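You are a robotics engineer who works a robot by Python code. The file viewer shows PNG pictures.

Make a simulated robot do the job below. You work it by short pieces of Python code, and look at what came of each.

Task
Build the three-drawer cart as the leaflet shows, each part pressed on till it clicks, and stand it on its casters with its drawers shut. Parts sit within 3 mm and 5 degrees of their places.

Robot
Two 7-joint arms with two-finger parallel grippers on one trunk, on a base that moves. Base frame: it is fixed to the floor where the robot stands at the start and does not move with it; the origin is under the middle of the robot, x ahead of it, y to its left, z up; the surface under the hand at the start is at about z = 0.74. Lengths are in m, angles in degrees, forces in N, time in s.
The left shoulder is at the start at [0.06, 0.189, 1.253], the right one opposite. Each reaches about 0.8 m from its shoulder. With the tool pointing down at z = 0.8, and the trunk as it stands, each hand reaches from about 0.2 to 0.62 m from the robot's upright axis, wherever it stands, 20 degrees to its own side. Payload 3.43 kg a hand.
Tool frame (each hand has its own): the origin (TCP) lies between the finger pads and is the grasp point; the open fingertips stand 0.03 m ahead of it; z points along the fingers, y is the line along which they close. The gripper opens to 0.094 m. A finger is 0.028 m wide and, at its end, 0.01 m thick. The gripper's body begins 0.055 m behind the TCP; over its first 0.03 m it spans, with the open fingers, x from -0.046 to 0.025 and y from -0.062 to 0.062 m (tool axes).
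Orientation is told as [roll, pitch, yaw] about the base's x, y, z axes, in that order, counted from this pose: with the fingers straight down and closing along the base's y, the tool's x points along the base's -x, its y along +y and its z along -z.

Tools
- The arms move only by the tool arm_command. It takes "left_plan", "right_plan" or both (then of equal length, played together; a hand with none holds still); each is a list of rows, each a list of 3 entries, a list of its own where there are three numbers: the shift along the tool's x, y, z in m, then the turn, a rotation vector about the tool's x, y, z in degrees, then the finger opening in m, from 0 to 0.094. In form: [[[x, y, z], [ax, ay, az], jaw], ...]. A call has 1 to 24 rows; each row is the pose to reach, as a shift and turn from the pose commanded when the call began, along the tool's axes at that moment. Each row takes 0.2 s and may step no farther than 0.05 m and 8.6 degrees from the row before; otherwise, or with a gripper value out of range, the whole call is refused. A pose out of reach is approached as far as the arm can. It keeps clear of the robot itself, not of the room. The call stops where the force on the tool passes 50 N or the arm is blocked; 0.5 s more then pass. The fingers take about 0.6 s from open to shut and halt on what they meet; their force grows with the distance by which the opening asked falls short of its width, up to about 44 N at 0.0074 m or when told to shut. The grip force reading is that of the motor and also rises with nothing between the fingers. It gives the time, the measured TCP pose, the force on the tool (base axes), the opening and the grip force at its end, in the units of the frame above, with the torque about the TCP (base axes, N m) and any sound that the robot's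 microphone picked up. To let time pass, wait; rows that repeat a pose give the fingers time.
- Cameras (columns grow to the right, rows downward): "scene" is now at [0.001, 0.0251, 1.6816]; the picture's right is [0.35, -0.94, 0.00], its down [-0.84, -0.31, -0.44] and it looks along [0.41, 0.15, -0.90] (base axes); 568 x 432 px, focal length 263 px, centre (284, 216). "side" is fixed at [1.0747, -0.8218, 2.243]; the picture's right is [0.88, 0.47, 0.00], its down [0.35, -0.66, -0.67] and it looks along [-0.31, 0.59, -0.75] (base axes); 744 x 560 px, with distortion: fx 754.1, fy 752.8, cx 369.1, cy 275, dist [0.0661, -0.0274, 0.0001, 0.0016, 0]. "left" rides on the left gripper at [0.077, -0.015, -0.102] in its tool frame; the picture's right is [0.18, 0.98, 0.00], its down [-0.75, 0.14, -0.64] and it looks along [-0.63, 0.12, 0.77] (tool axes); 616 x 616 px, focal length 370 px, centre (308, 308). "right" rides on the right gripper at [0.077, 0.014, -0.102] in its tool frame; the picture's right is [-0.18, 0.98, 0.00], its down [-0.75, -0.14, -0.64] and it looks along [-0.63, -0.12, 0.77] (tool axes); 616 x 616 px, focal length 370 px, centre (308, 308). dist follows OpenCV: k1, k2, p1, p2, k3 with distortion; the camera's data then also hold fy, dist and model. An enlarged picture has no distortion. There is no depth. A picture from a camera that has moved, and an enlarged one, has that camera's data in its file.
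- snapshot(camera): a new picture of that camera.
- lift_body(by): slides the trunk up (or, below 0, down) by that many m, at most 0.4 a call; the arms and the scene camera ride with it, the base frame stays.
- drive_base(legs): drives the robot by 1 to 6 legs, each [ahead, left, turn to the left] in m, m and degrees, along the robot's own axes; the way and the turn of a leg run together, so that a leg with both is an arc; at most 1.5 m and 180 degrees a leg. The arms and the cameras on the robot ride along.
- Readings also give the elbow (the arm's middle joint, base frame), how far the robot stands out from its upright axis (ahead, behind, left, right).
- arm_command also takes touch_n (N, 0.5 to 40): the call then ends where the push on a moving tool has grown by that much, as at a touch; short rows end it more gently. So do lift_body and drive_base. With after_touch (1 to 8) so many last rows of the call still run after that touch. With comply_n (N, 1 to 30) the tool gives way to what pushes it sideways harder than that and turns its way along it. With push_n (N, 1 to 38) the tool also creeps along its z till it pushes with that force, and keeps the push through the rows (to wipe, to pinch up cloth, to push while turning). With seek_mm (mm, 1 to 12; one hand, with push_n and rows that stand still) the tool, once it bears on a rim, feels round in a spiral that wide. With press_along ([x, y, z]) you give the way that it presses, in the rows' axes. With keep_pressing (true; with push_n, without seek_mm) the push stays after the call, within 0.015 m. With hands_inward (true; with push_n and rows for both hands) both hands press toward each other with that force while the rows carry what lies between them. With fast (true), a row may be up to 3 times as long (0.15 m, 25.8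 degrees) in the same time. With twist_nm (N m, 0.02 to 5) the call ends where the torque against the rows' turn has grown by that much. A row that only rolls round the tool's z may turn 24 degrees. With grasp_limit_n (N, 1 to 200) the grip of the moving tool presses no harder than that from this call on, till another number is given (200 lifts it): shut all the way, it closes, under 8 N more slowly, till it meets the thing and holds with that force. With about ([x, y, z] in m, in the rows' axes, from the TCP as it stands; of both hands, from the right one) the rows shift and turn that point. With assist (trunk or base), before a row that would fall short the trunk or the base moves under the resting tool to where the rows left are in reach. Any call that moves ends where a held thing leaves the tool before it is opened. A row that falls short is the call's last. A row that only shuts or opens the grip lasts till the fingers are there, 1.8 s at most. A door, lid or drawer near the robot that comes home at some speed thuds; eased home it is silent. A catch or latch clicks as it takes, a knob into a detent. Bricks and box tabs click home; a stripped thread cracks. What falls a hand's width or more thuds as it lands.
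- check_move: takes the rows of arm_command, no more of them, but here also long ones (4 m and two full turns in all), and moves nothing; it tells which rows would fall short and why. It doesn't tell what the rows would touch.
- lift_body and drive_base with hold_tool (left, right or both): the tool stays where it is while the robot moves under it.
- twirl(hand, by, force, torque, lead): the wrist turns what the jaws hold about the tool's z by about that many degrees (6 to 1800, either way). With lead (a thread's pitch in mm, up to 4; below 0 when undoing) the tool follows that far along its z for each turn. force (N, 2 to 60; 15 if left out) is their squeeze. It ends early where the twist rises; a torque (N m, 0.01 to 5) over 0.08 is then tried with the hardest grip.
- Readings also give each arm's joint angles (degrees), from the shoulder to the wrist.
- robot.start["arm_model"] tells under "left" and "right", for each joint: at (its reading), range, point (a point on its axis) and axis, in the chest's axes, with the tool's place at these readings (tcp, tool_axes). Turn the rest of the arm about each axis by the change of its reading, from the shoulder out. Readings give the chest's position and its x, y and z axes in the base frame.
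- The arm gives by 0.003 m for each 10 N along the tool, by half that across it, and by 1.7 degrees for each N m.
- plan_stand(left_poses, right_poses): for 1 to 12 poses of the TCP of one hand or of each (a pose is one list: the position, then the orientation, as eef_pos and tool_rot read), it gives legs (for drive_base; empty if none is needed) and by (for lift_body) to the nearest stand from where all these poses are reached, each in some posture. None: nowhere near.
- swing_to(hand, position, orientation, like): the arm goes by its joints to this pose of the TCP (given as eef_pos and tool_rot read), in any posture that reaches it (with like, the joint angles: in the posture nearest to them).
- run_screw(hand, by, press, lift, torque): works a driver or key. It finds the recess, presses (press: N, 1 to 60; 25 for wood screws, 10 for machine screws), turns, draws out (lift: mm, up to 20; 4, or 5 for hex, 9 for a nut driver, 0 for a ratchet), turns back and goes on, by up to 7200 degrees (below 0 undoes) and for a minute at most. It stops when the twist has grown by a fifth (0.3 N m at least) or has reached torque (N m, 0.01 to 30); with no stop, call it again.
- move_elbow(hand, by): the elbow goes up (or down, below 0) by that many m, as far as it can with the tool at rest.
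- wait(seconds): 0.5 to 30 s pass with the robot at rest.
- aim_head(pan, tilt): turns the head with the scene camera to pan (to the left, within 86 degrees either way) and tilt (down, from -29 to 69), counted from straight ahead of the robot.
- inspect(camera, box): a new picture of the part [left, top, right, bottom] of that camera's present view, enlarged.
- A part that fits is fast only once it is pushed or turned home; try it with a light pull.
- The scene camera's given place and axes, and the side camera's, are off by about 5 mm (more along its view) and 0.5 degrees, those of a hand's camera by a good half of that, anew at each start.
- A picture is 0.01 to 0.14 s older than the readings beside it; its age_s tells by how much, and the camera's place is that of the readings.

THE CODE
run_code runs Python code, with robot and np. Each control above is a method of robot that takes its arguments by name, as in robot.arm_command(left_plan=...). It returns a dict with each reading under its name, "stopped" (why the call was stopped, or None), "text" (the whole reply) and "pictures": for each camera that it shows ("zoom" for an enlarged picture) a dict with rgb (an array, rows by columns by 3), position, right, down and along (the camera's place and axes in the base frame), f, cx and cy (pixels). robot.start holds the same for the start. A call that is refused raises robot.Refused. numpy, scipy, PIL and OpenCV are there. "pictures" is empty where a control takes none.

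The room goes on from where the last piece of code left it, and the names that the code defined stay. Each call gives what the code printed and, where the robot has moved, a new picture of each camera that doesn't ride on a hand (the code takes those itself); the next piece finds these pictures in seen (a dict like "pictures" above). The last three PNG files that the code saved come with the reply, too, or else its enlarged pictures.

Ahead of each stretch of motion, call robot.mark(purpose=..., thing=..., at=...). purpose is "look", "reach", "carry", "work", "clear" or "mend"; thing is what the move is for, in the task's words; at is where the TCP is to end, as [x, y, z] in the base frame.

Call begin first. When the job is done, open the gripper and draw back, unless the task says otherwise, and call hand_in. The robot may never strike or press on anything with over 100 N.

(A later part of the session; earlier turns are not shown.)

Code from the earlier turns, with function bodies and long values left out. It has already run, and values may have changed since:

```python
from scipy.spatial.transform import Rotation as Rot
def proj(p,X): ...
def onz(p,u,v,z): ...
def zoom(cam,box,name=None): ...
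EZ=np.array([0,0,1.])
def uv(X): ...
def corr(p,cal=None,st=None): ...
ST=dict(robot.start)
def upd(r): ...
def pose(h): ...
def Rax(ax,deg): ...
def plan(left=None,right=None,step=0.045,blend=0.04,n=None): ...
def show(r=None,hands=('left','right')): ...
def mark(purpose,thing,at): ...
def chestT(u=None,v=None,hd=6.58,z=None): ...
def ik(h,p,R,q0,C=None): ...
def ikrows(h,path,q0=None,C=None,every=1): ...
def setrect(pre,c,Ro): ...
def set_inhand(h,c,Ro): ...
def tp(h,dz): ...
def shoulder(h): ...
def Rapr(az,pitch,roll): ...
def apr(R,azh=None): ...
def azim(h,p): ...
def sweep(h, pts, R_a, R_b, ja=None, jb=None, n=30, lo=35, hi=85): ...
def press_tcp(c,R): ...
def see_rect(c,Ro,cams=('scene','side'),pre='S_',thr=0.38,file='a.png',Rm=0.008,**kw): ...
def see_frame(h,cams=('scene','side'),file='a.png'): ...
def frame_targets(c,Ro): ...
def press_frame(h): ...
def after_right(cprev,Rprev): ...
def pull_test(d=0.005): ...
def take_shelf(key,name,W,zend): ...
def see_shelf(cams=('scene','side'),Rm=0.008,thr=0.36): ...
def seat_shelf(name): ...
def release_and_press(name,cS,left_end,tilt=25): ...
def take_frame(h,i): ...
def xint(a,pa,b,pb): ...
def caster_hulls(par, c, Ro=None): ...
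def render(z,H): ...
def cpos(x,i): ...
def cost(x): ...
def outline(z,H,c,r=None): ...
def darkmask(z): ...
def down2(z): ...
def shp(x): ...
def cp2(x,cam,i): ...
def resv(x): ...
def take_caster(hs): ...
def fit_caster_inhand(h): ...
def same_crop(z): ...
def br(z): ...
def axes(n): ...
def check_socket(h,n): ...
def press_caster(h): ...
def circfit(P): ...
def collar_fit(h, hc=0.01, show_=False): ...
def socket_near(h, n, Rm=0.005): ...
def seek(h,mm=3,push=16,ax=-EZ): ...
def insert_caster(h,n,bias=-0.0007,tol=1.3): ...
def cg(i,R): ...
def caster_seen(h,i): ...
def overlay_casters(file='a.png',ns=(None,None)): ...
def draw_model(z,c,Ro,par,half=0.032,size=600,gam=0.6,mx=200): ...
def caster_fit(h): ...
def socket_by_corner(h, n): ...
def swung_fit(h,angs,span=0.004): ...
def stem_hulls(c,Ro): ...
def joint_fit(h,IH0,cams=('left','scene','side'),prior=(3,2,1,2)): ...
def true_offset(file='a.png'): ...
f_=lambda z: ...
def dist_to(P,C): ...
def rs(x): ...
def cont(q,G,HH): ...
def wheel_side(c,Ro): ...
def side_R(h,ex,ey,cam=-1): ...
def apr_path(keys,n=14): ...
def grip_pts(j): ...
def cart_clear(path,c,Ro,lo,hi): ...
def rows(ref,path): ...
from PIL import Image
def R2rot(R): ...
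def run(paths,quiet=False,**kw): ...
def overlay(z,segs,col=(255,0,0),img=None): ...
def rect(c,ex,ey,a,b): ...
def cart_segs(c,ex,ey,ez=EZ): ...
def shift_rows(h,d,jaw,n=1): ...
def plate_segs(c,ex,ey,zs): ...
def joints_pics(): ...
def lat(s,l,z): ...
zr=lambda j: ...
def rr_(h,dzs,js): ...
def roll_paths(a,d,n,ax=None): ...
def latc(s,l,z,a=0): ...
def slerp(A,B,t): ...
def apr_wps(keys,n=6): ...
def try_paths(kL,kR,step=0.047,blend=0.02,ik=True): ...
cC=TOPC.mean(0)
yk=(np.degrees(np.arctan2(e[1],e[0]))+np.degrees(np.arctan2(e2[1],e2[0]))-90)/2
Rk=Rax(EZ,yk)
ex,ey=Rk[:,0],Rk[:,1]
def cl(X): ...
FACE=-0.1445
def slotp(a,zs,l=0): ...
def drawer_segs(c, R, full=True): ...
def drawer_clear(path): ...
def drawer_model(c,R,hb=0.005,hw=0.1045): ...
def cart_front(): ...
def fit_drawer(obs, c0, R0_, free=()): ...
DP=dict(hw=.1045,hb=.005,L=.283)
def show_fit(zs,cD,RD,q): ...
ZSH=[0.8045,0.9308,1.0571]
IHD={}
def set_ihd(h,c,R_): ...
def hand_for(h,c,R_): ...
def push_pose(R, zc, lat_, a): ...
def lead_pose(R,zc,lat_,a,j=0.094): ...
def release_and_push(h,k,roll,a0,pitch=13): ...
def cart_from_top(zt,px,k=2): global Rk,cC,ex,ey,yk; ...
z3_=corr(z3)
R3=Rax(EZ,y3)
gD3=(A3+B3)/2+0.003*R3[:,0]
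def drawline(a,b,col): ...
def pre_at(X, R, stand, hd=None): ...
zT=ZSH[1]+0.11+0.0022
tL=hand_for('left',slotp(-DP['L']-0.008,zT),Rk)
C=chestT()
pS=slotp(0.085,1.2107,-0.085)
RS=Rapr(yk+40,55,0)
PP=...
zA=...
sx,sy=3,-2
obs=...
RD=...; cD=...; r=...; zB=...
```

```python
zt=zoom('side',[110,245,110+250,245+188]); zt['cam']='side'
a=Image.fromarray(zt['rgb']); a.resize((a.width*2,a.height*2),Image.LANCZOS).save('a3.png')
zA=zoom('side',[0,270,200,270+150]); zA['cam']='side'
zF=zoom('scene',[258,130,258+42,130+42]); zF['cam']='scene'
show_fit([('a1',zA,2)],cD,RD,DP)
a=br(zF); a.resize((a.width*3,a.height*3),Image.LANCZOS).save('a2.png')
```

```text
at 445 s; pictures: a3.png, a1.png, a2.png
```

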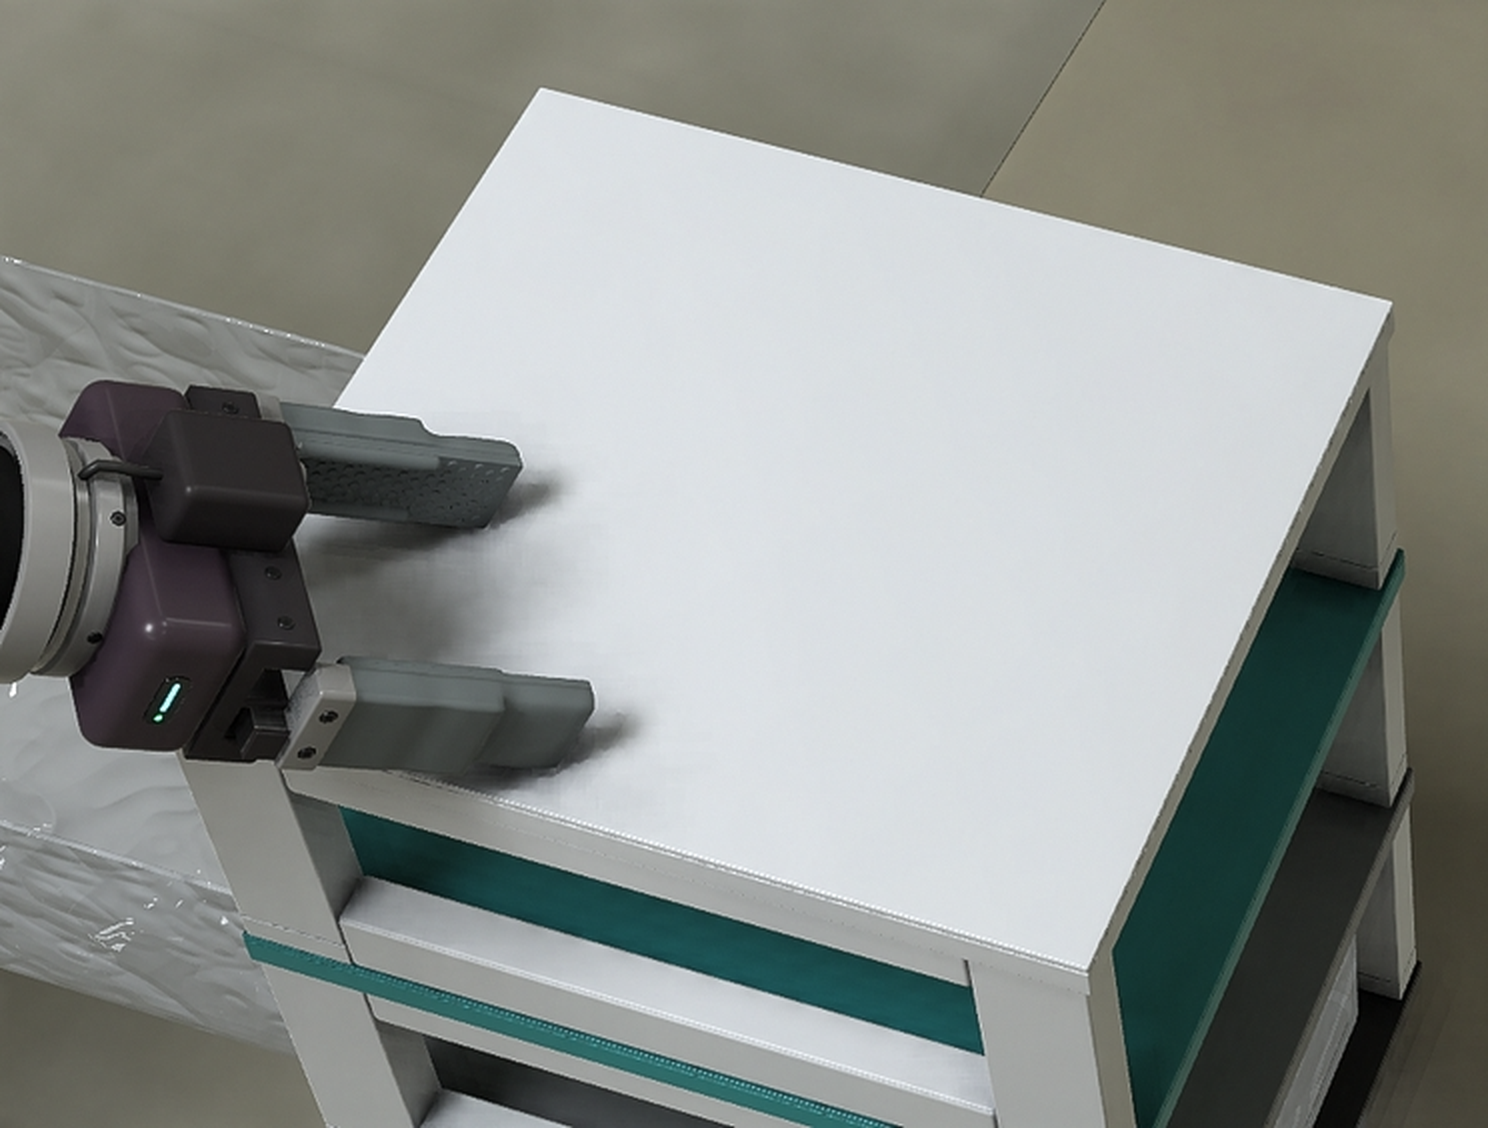

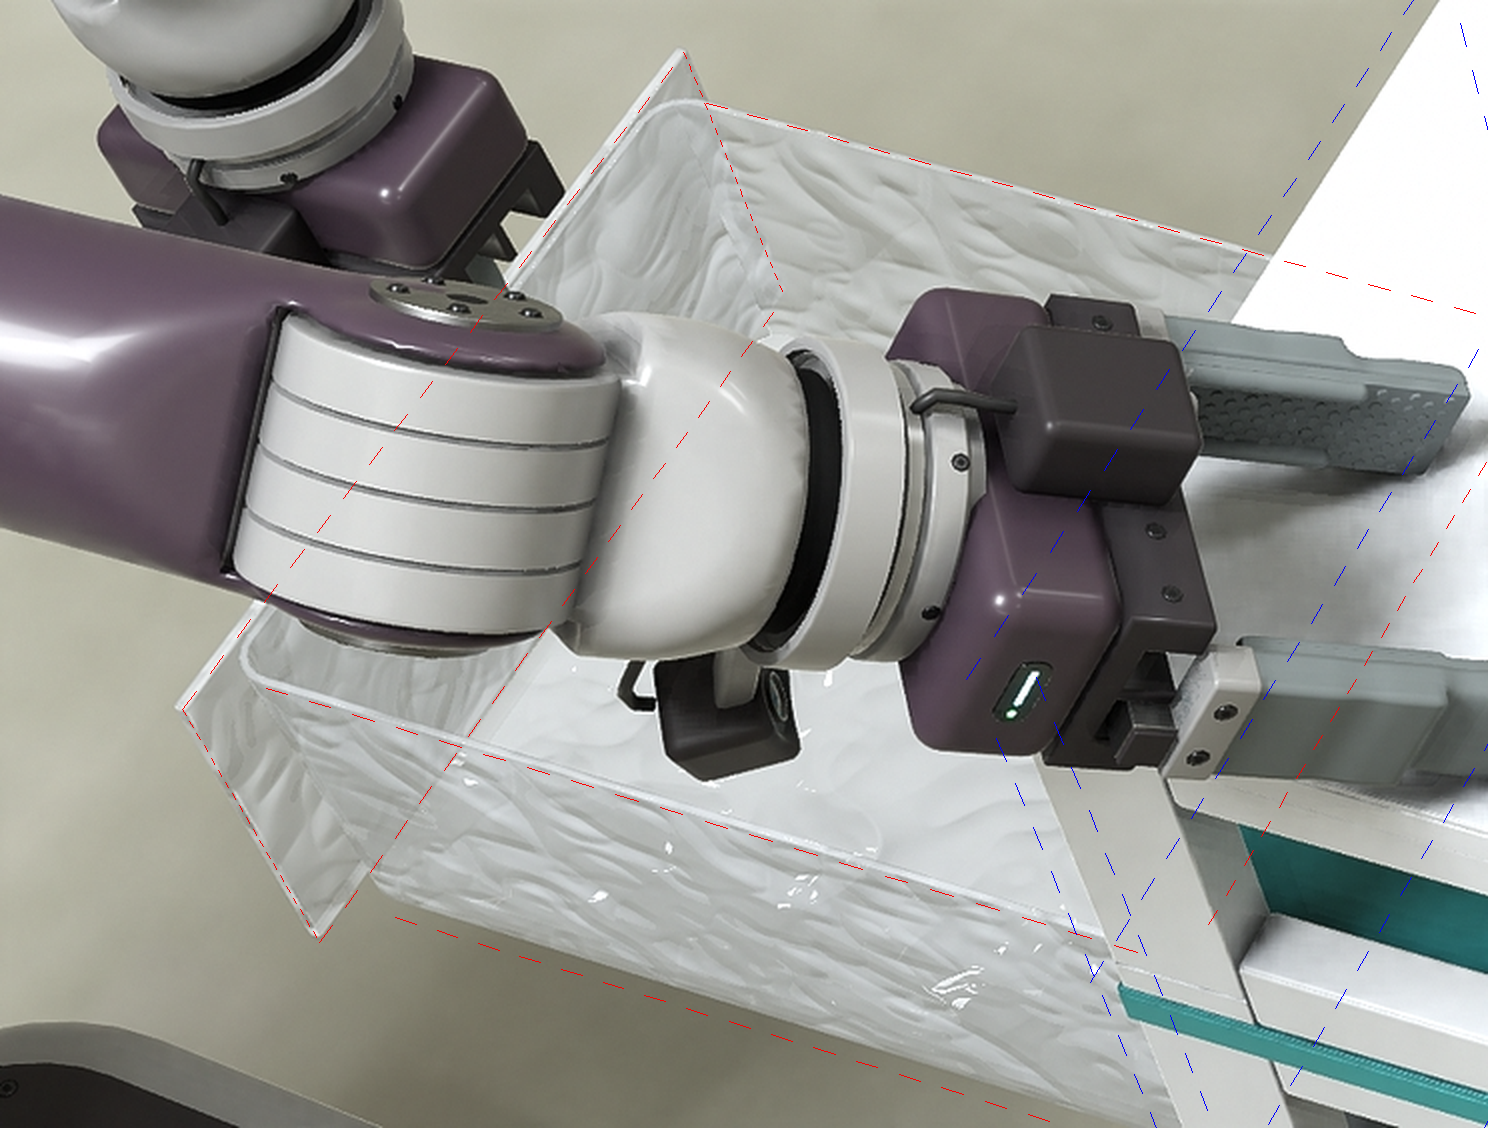

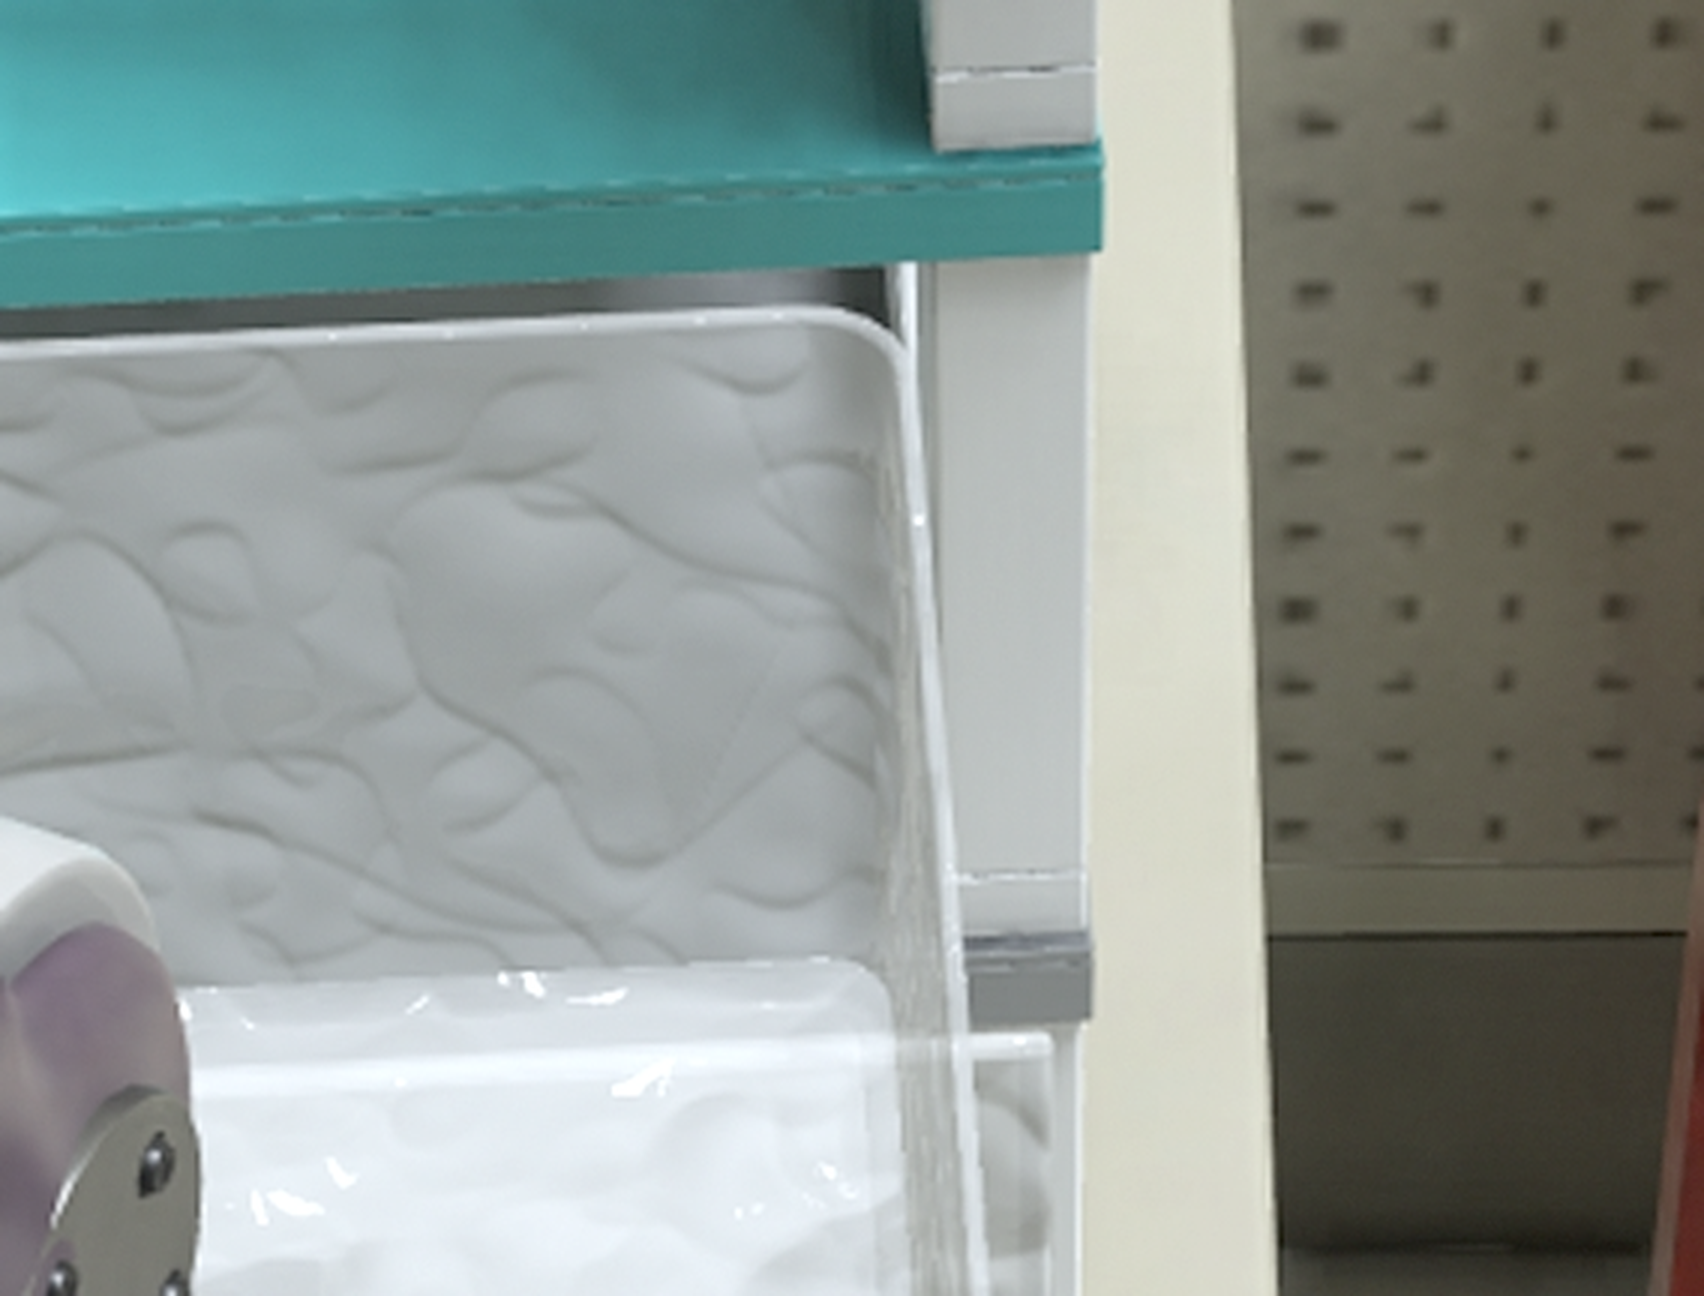

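```python
def cart_from3(zt,px,k=2):
    global cC,yk,Rk,ex,ey
    z_=corr(zt); T=np.array([onz(z_,x/k,y/k,1.184) for x,y in px])
    e=T[1]-T[0]; e2=T[1]-T[2]
    yk=(np.degrees(np.arctan2(e[1],e[0]))+np.degrees(np.arctan2(e2[1],e2[0]))-90)/2
    Rk=Rax(EZ,yk); ex,ey=Rk[:,0],Rk[:,1]
    cC=np.mean([T[0]+.1443*ex-.1244*ey,T[1]-.1443*ex-.1244*ey,T[2]-.1443*ex+.1244*ey],0); cC[2]=0; print('cart',uv(cC),round(yk,2),np.linalg.norm(e),np.linalg.norm(e2))
cart_from3(zt,((541,87),(1392,301),(1089,968)))
zF_=corr(zF)
# scene camera offset from the cart's own corner
for nm,X,px in(('teal top corner',slotp(0,ZSH[2],-.1245),(1103,160)),('teal bottom',slotp(0,ZSH[2]-.014,-.1245),(1101,249)),('grey top',slotp(0,ZSH[1],-.1245),(1093,945)),('grey bottom',slotp(0,ZSH[1]-.014,-.1245),(1091,1019))):
    print(nm,proj(zF_,X)[0]*3-np.array(px))
```

```text
cart [ 0.4644 -0.2595  0.    ] 9.91 0.2883804904133661 0.24860370712281296
teal top corner [ 2.3098 -9.2339]
teal bottom [ 3.2487 -1.4307]
grey top [ 3.6804 -6.9843]
grey bottom [ 4.8402 -4.3324]
at 445 s; pictures: none, as the robot has not moved
```

```python
sx,sy=3.5,-4
obs=[(zA,2,n,px) for n,px in(('TL',(683,49)),('TR',(176,707)),('BR',(316,939)),('wL',(800,127)),('wL',(1100,210)),('wL',(1260,254)),('wR',(270,688)),('wR',(700,816)),('wR',(1110,938)))]+[(zF,3,n,(x+sx,y+sy)) for n,(x,y) in
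 (('wR',(917,400)),('wR',(953,800)),('wR',(989,1280)),('rear',(20,343)),('rear',(400,324)),('rear',(780,305)))]+[(zB,2,n,(x+2,y-1)) for n,(x,y) in(('TL',(202,806)),('TR',(791,771)),('wL',(243,770)),('wL',(264,490)))]
cD,RD,q_=fit_drawer(obs,cD,RD); print('rear gap to face',FACE-cl(cD+RD@np.array([DP['L'],0,-.002]))[0], 'shelf',ZSH[1])
show_fit([('a2',zF,3)],cD,RD,DP)
```

```text
res [-0.8  0.1  1.  -0.3 -0.4  0.2 -0.1  0.1  0.   0.2 -0.5 -1.3  0.1  0.3 -0.2 -0.1 -0.2 -0.3  0.8  0.1 -0.8  0.2  0.7  0.4]
front [-0.4194  0.002   1.0415] roll,pitch(+=rear down),yaw [-0.1   0.62 -0.09] {'hw': 0.1047, 'hb': 0.002, 'L': 0.2764}
rear bottom [-0.1442  0.0014  0.9286]
rear gap to face -0.0015000000000000013 shelf 0.9308
at 445 s; pictures: a2.png
```

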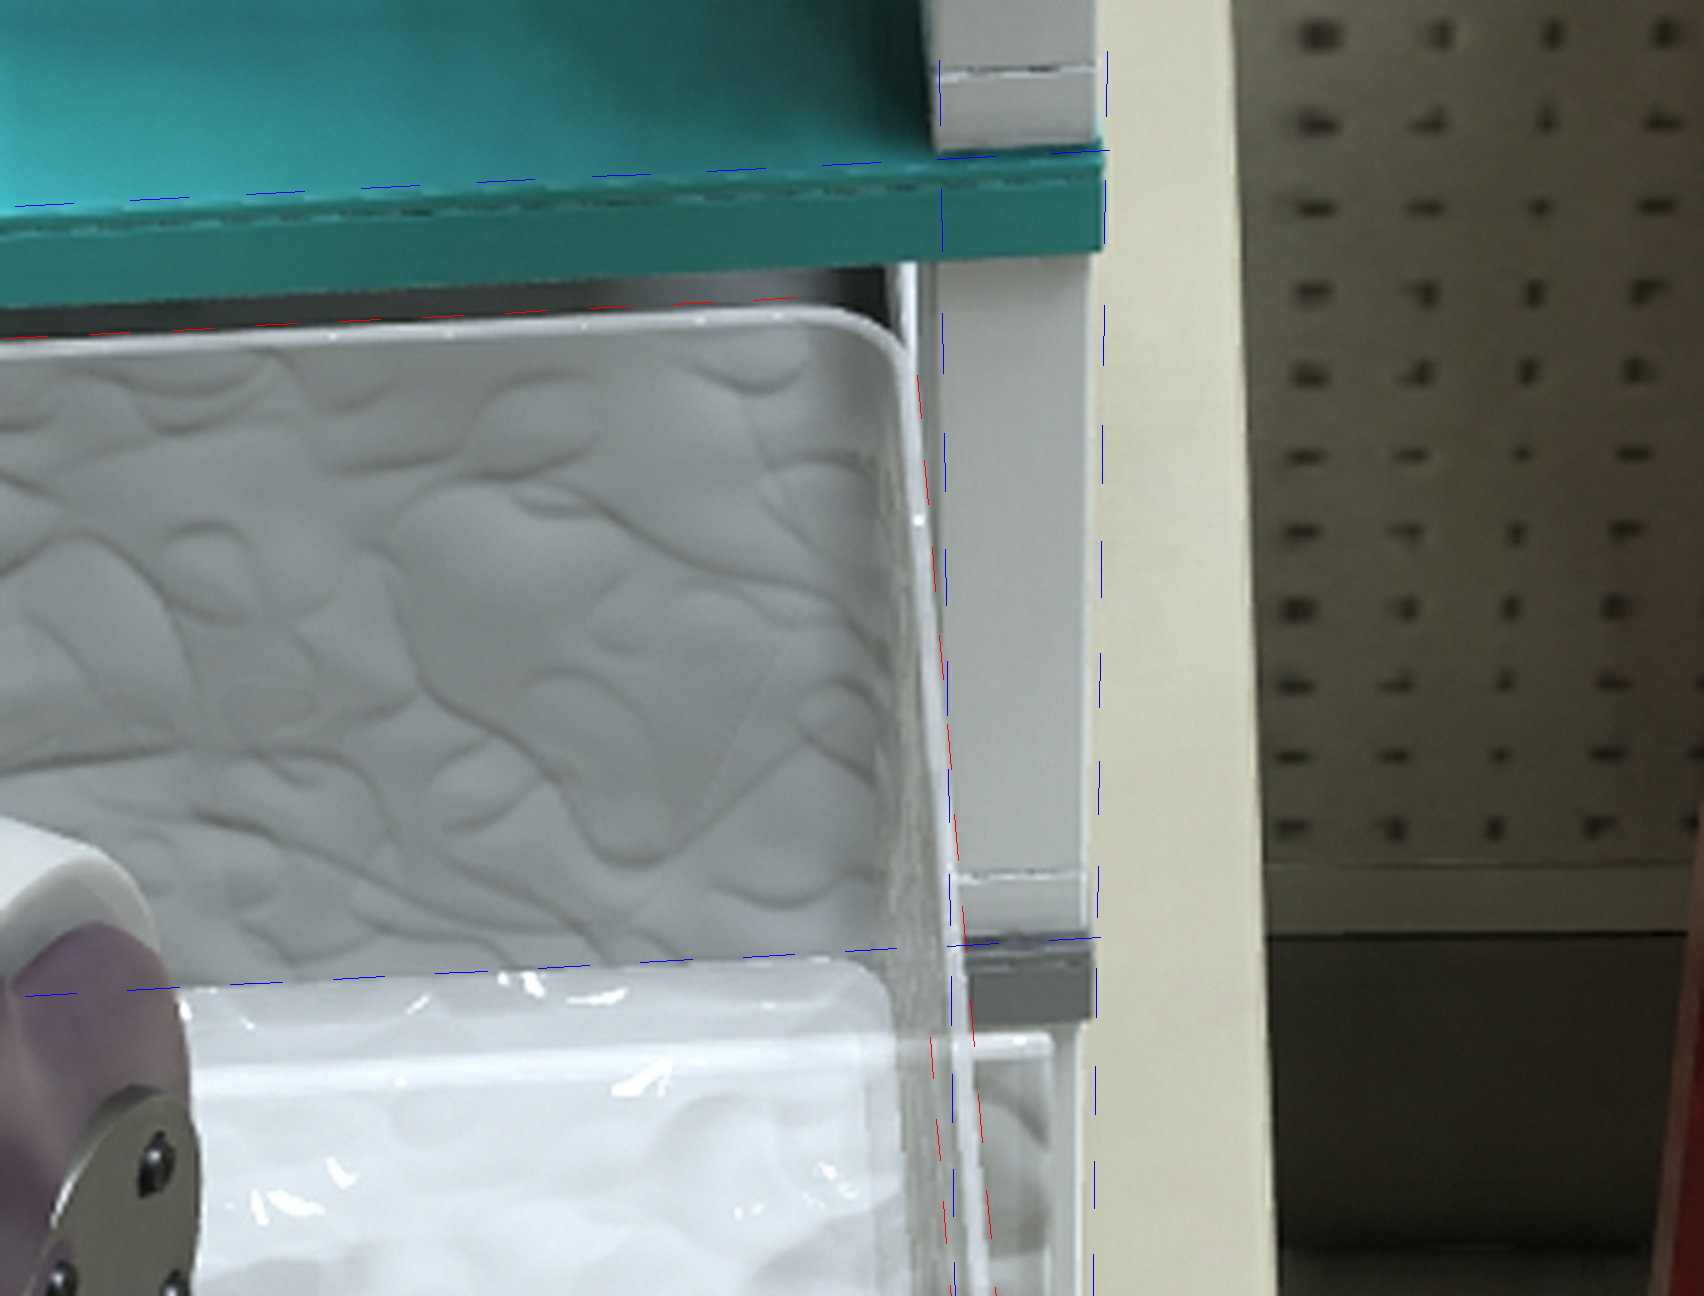

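```python
set_ihd('left',cD,RD); zT=ZSH[1]+0.11+0.0025
tL=hand_for('left',slotp(-DP['L']-0.003,zT),Rk); p,R=pose('left')
mark('mend','drawer',tL[0])
pathL=[(p-0.003*ex,R,0.0),tL+(0.0,),tL+(0.0,)]
r=upd(robot.arm_command(left_plan=rows(pose('left'),pathL),right_plan=shift_rows('right',-0.004*EZ,0.08,3))); show(r)
p,R=pose('left'); cD=p+R@IHD['left'][0]; RD=R@IHD['left'][1]; print(cl(cD),np.round(np.degrees(Rot.from_matrix(Rk.T@RD).as_rotvec()),2))
zA=zoom('side',[0,270,200,270+150]); zA['cam']='side'
zF=zoom('scene',[258,130,258+42,130+42]); zF['cam']='scene'
show_fit([('a1',zA,2),('a2',zF,3)],slotp(-DP['L']-0.003,zT),Rk,DP)
```

```text
L uv [ 0.039  -0.284   1.0426] rot [  5.    0.2 -80.2] F [0.6, 0.3, -2.3] T [-0.06, 0.29, 0.02] w 0.0105 g 43.8 q [-17.  20.  30. 109.  -7.  16. -63.]
R uv [ 0.402  -0.3459  1.2102] rot [ -0.1 -56.   49.5] F [-0.6, -0.8, 6.0] T [0.09, -0.03, -0.01] w 0.0804 g 0.0 q [-11.  70.   2.  25.  44.  40. -57.]
  t 445.8 stopped: None | left joints allow a turn about the tool's z of: [110.0, -230.0] | right joints allow a turn about the tool's z of: [230.0, -130.0] | stops so far: 1, the hardest at 54 N
[-0.4241 -0.0007  1.0438] [-0.3   0.32  0.01]
at 446 s; pictures: scene, side, a1.png, a2.png
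```

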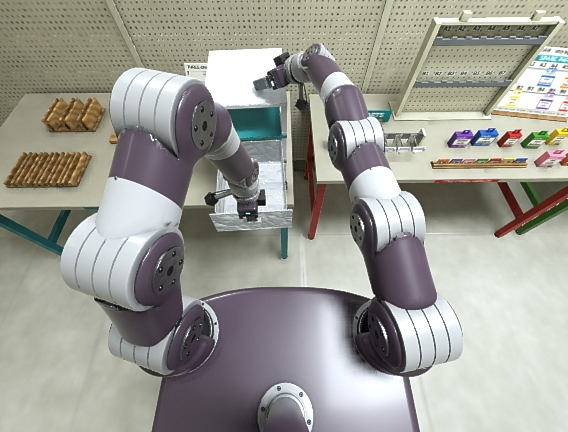

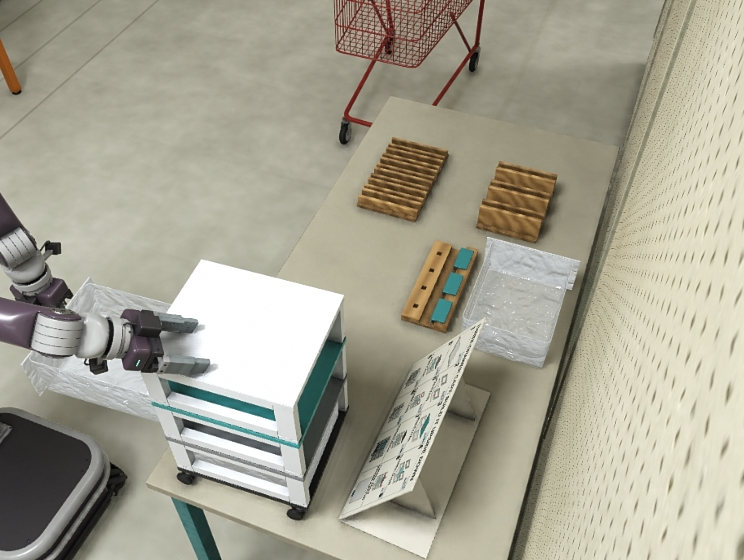

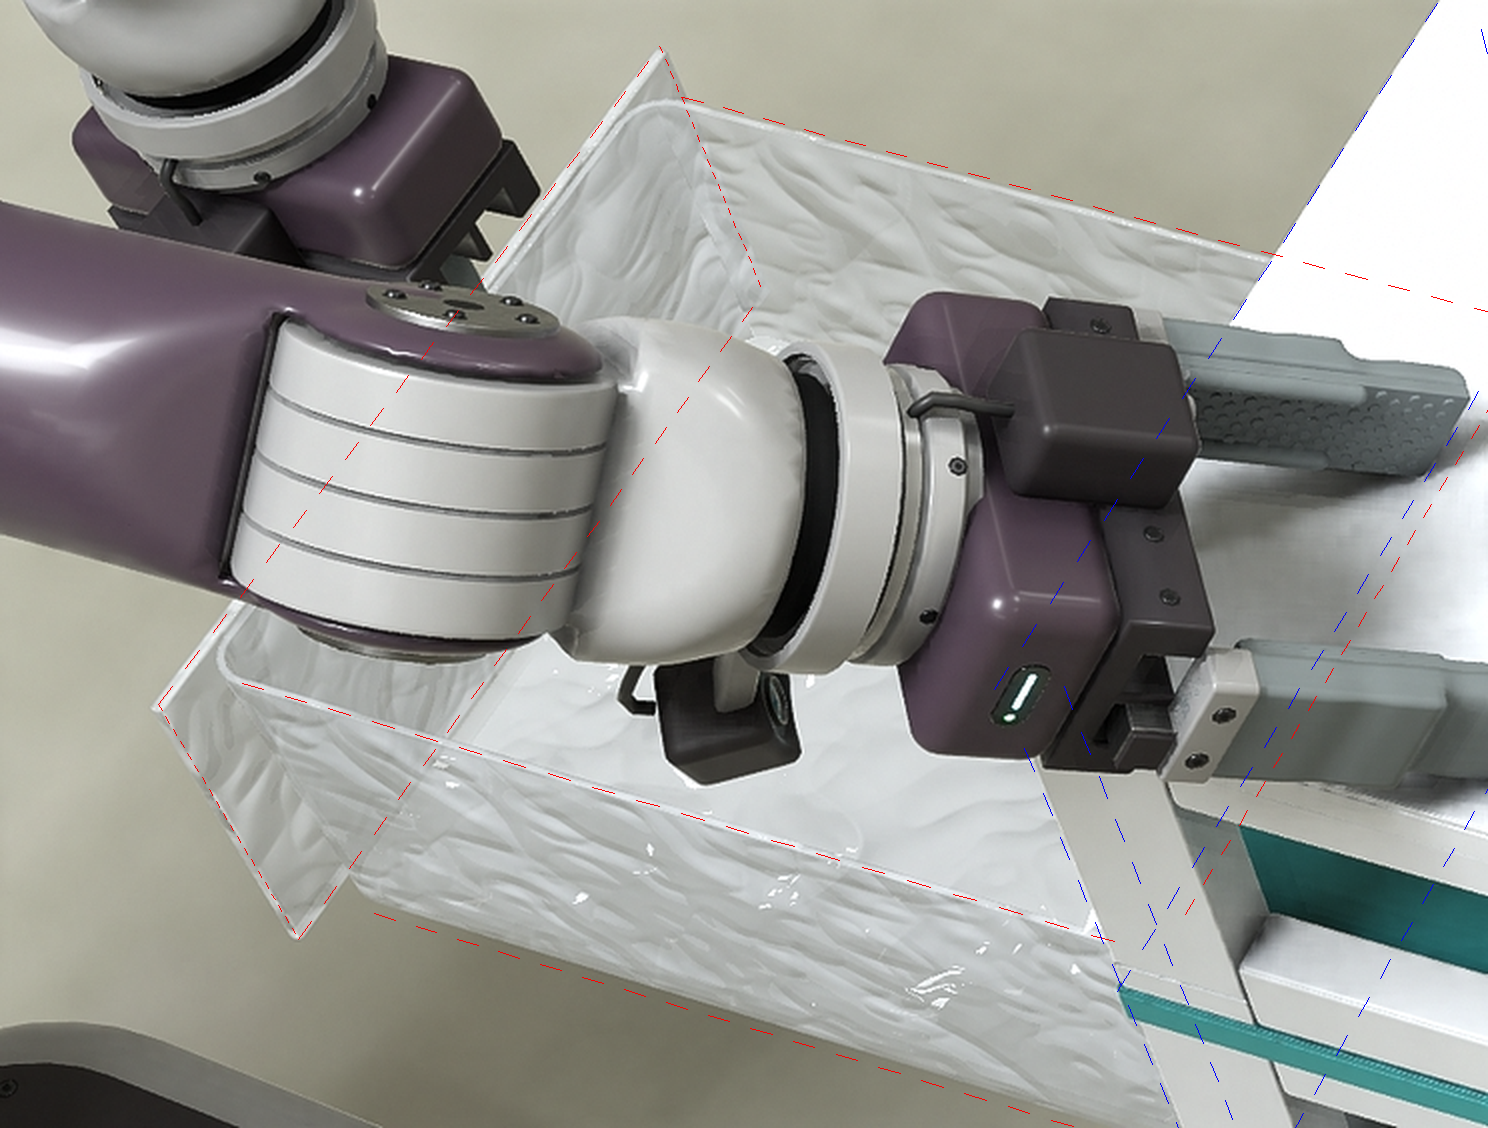

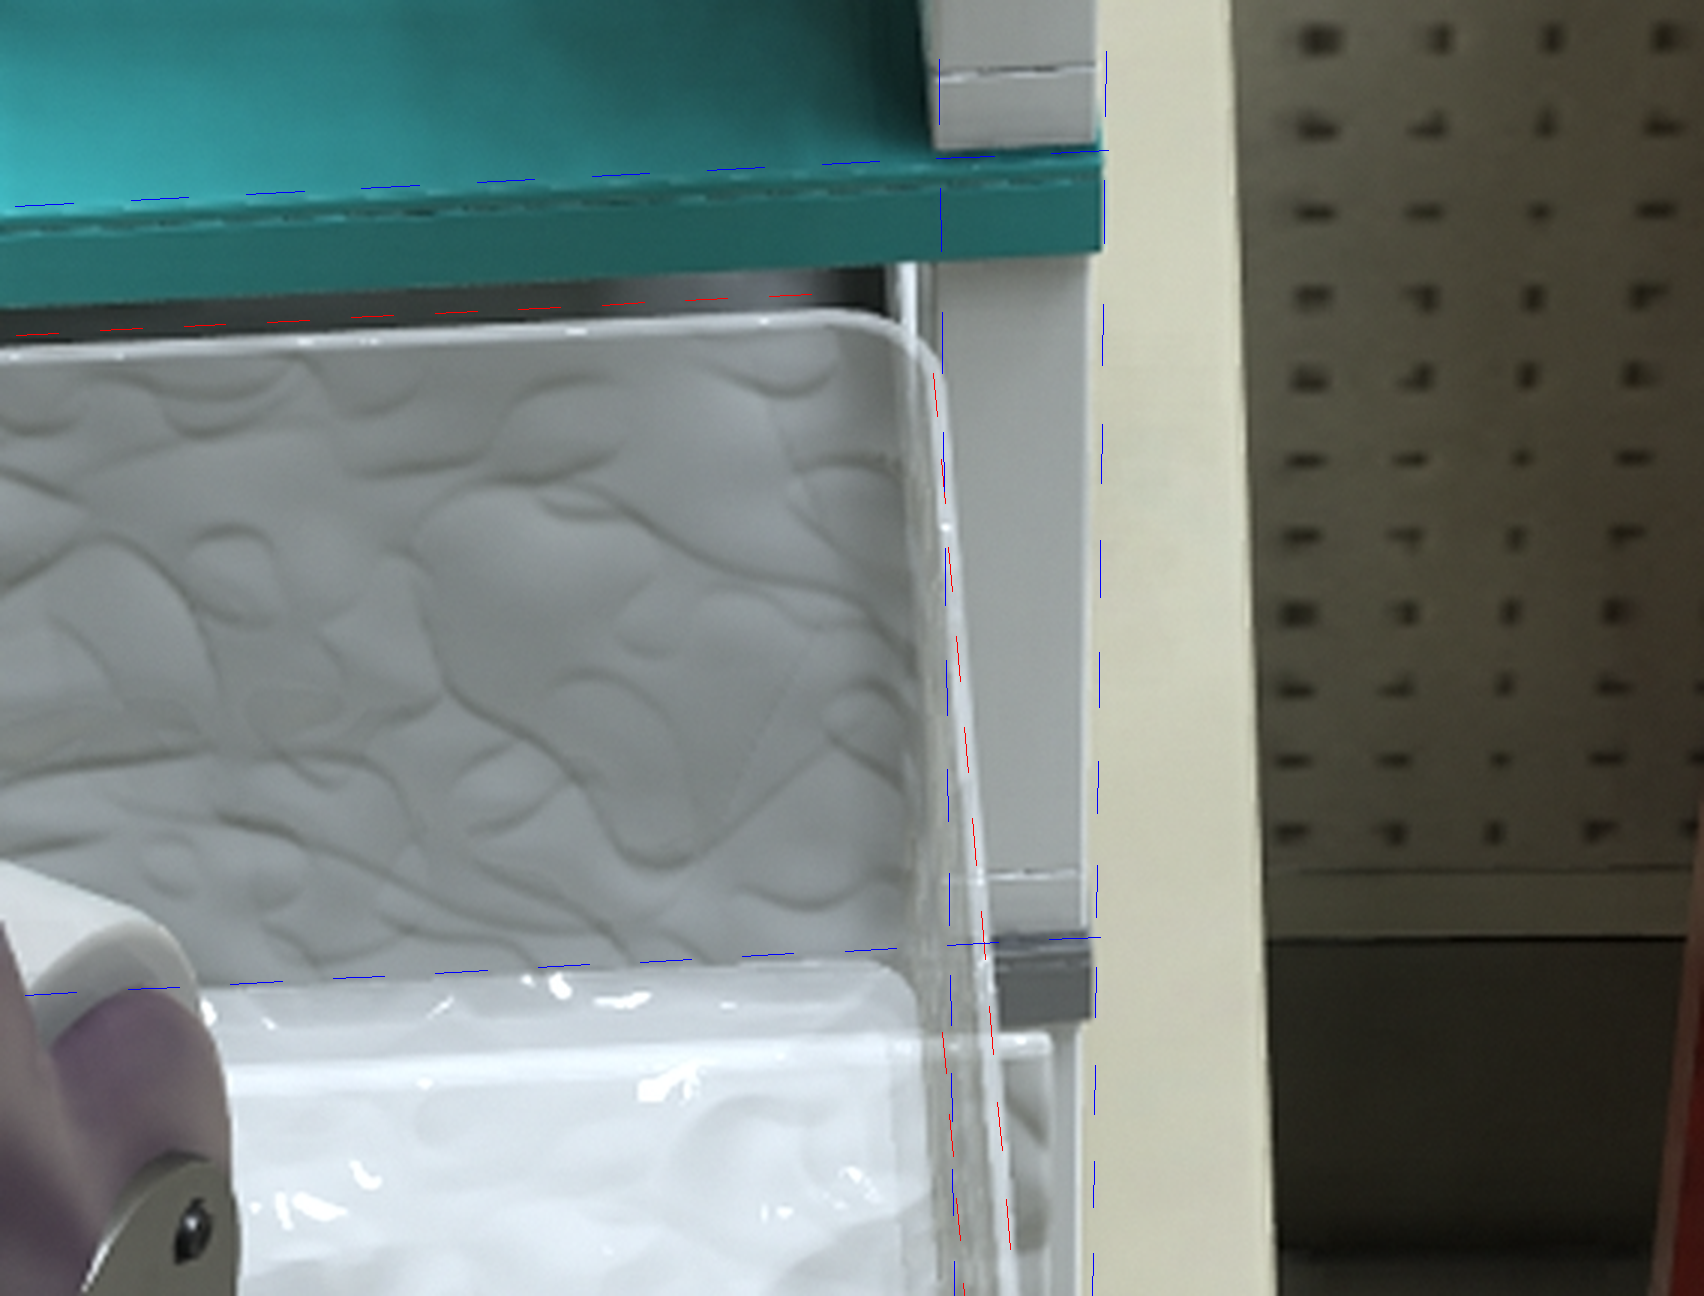

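```python
p,R=pose('left')
mark('work','drawer',p+0.195*ex)
path=[(p+0.0015*ey+a*ex+0.0003*EZ,R,0.0) for a in(0.0,0.002,0.005,0.009,0.016,0.026,0.04)]
r=run({'left':path},touch_n=2.5,quiet=True); show(r)
p,R=pose('left'); cD=p+R@IHD['left'][0]; RD=R@IHD['left'][1]; print(cl(cD),np.round(np.degrees(Rot.from_matrix(Rk.T@RD).as_rotvec()),2))
zB=zoom('scene',[180,100,180+160,100+121]); zB['cam']='scene'
zE=zoom('side',[110,370,110+120,370+90]); zE['cam']='side'
show_fit([('a1',zE,1),('a2',zB,2)],cD,RD,DP)
```

```text
L uv [ 0.0462 -0.2824  1.0438] rot [  5.    0.2 -80.2] F [0.2, 0.2, -2.6] T [-0.03, 0.23, -0.04] w 0.0105 g 44.3 q [-16.  21.  29. 108.  -6.  17. -64.]
  t 447.5 stopped: stopped in row 6 (left hand): the force on the tool changed by as much as was asked; the commanded pose now lies on the row's line, as far along as the tool got | left joints allow a turn about the tool's z of: [110.0, -230.0] | stops so far: 1, the hardest at 54 N | stopped in row 6 (left hand): the force on the tool changed by as much as was asked; the commanded pose now lies on the row's line, as far along as the tool got
L uv [ 0.0462 -0.2824  1.0438] rot [  5.    0.2 -80.2] F [0.2, 0.2, -2.6] T [-0.03, 0.23, -0.04] w 0.0105 g 44.3 q [-16.  21.  29. 108.  -6.  17. -64.]
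R uv [ 0.4027 -0.3459  1.2123] rot [  0.  -56.1  49.5] F [0.8, 0.2, 0.3] T [0.0, -0.02, -0.03] w 0.0804 g 0.1 q [-11.  69.   3.  26.  45.  39. -57.]
  t 447.5 stopped: stopped in row 6 (left hand): the force on the tool changed by as much as was asked; the commanded pose now lies on the row's line, as far along as the tool got | left joints allow a turn about the tool's z of: [110.0, -230.0] | stops so far: 1, the hardest at 54 N | stopped in row 6 (left hand): the force on the tool changed by as much as was asked; the commanded pose now lies on the row's line, as far along as the tool got
[-0.4168  0.0006  1.045 ] [-0.3   0.32  0.01]
at 448 s; pictures: scene, side, a1.png, a2.png
```

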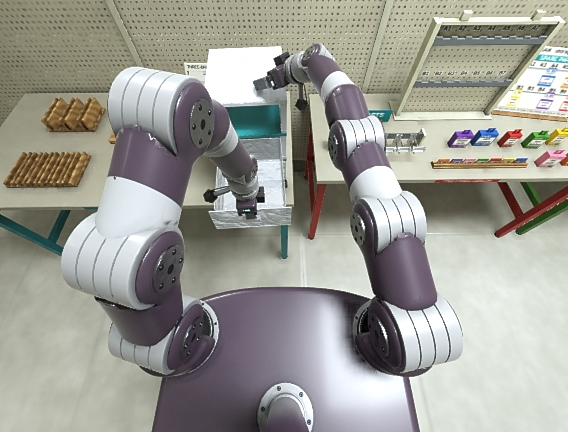

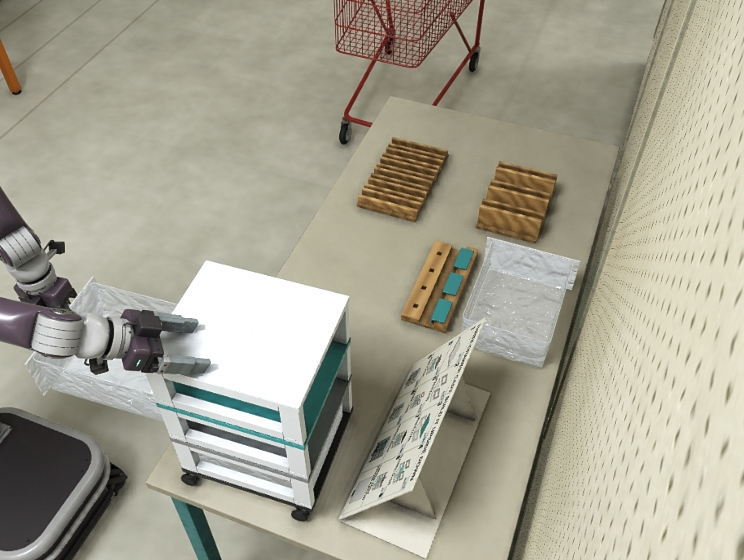

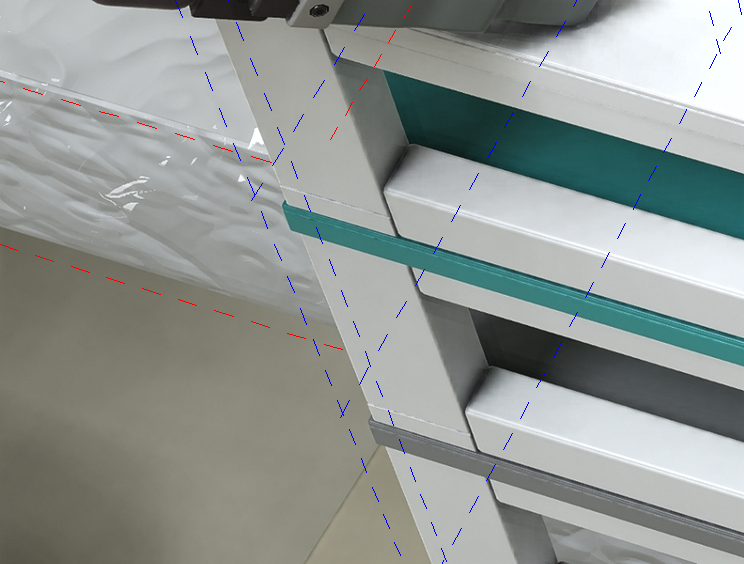

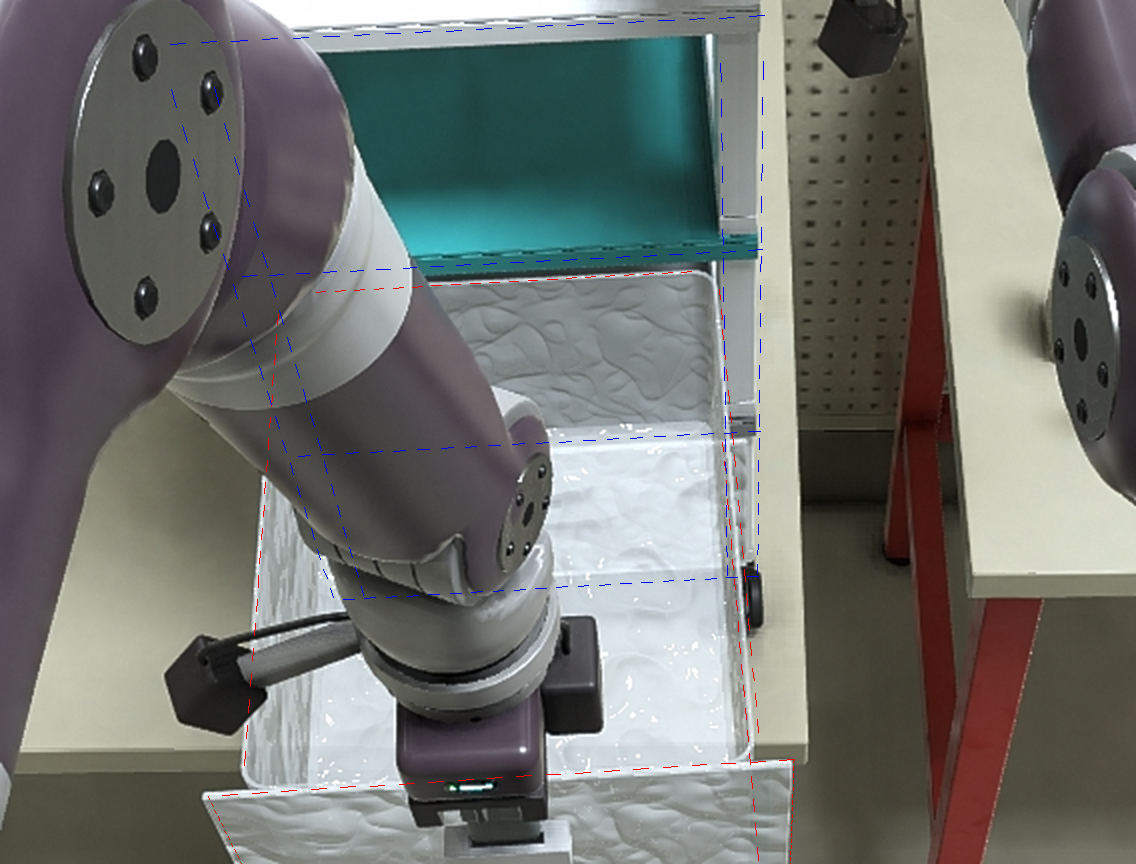

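```python
for px in((600,769),(800,819),(1050,886)): print('D3 rear rim',np.round(R3.T@(onz(z3_,px[0]/2,px[1]/2,0.848)-gD3),4))
for px in((560,628),(640,415),(1175,800),(1255,510)): print('D3 side rim',np.round(R3.T@(onz(z3_,px[0]/2,px[1]/2,0.848)-gD3),4))
zt=zoom('side',[110,245,110+250,245+188]); zt['cam']='side'
a=Image.fromarray(zt['rgb']); a.resize((a.width*2,a.height*2),Image.LANCZOS).save('a3.png')
zF=zoom('scene',[236,126,236+64,126+48]); zF['cam']='scene'
a=br(zF); a.resize((a.width*3,a.height*3),Image.LANCZOS).save('a2.png')
zA=zoom('side',[15,350,15+165,350+75]); zA['cam']='side'
a=Image.fromarray(zA['rgb']); print(a.size); a.resize((a.width*5//2,a.height*5//2),Image.LANCZOS).save('a1.png')
```

```text
D3 rear rim [ 0.2791 -0.0729 -0.002 ]
D3 rear rim [ 0.2755 -0.0066 -0.002 ]
D3 rear rim [ 0.2729  0.0752 -0.002 ]
D3 side rim [ 0.2262 -0.102  -0.002 ]
D3 side rim [ 0.1241 -0.103  -0.002 ]
D3 side rim [ 0.2238  0.1054 -0.002 ]
D3 side rim [ 0.0905  0.1046 -0.002 ]
(744, 564)
at 448 s; pictures: a3.png, a2.png, a1.png
```

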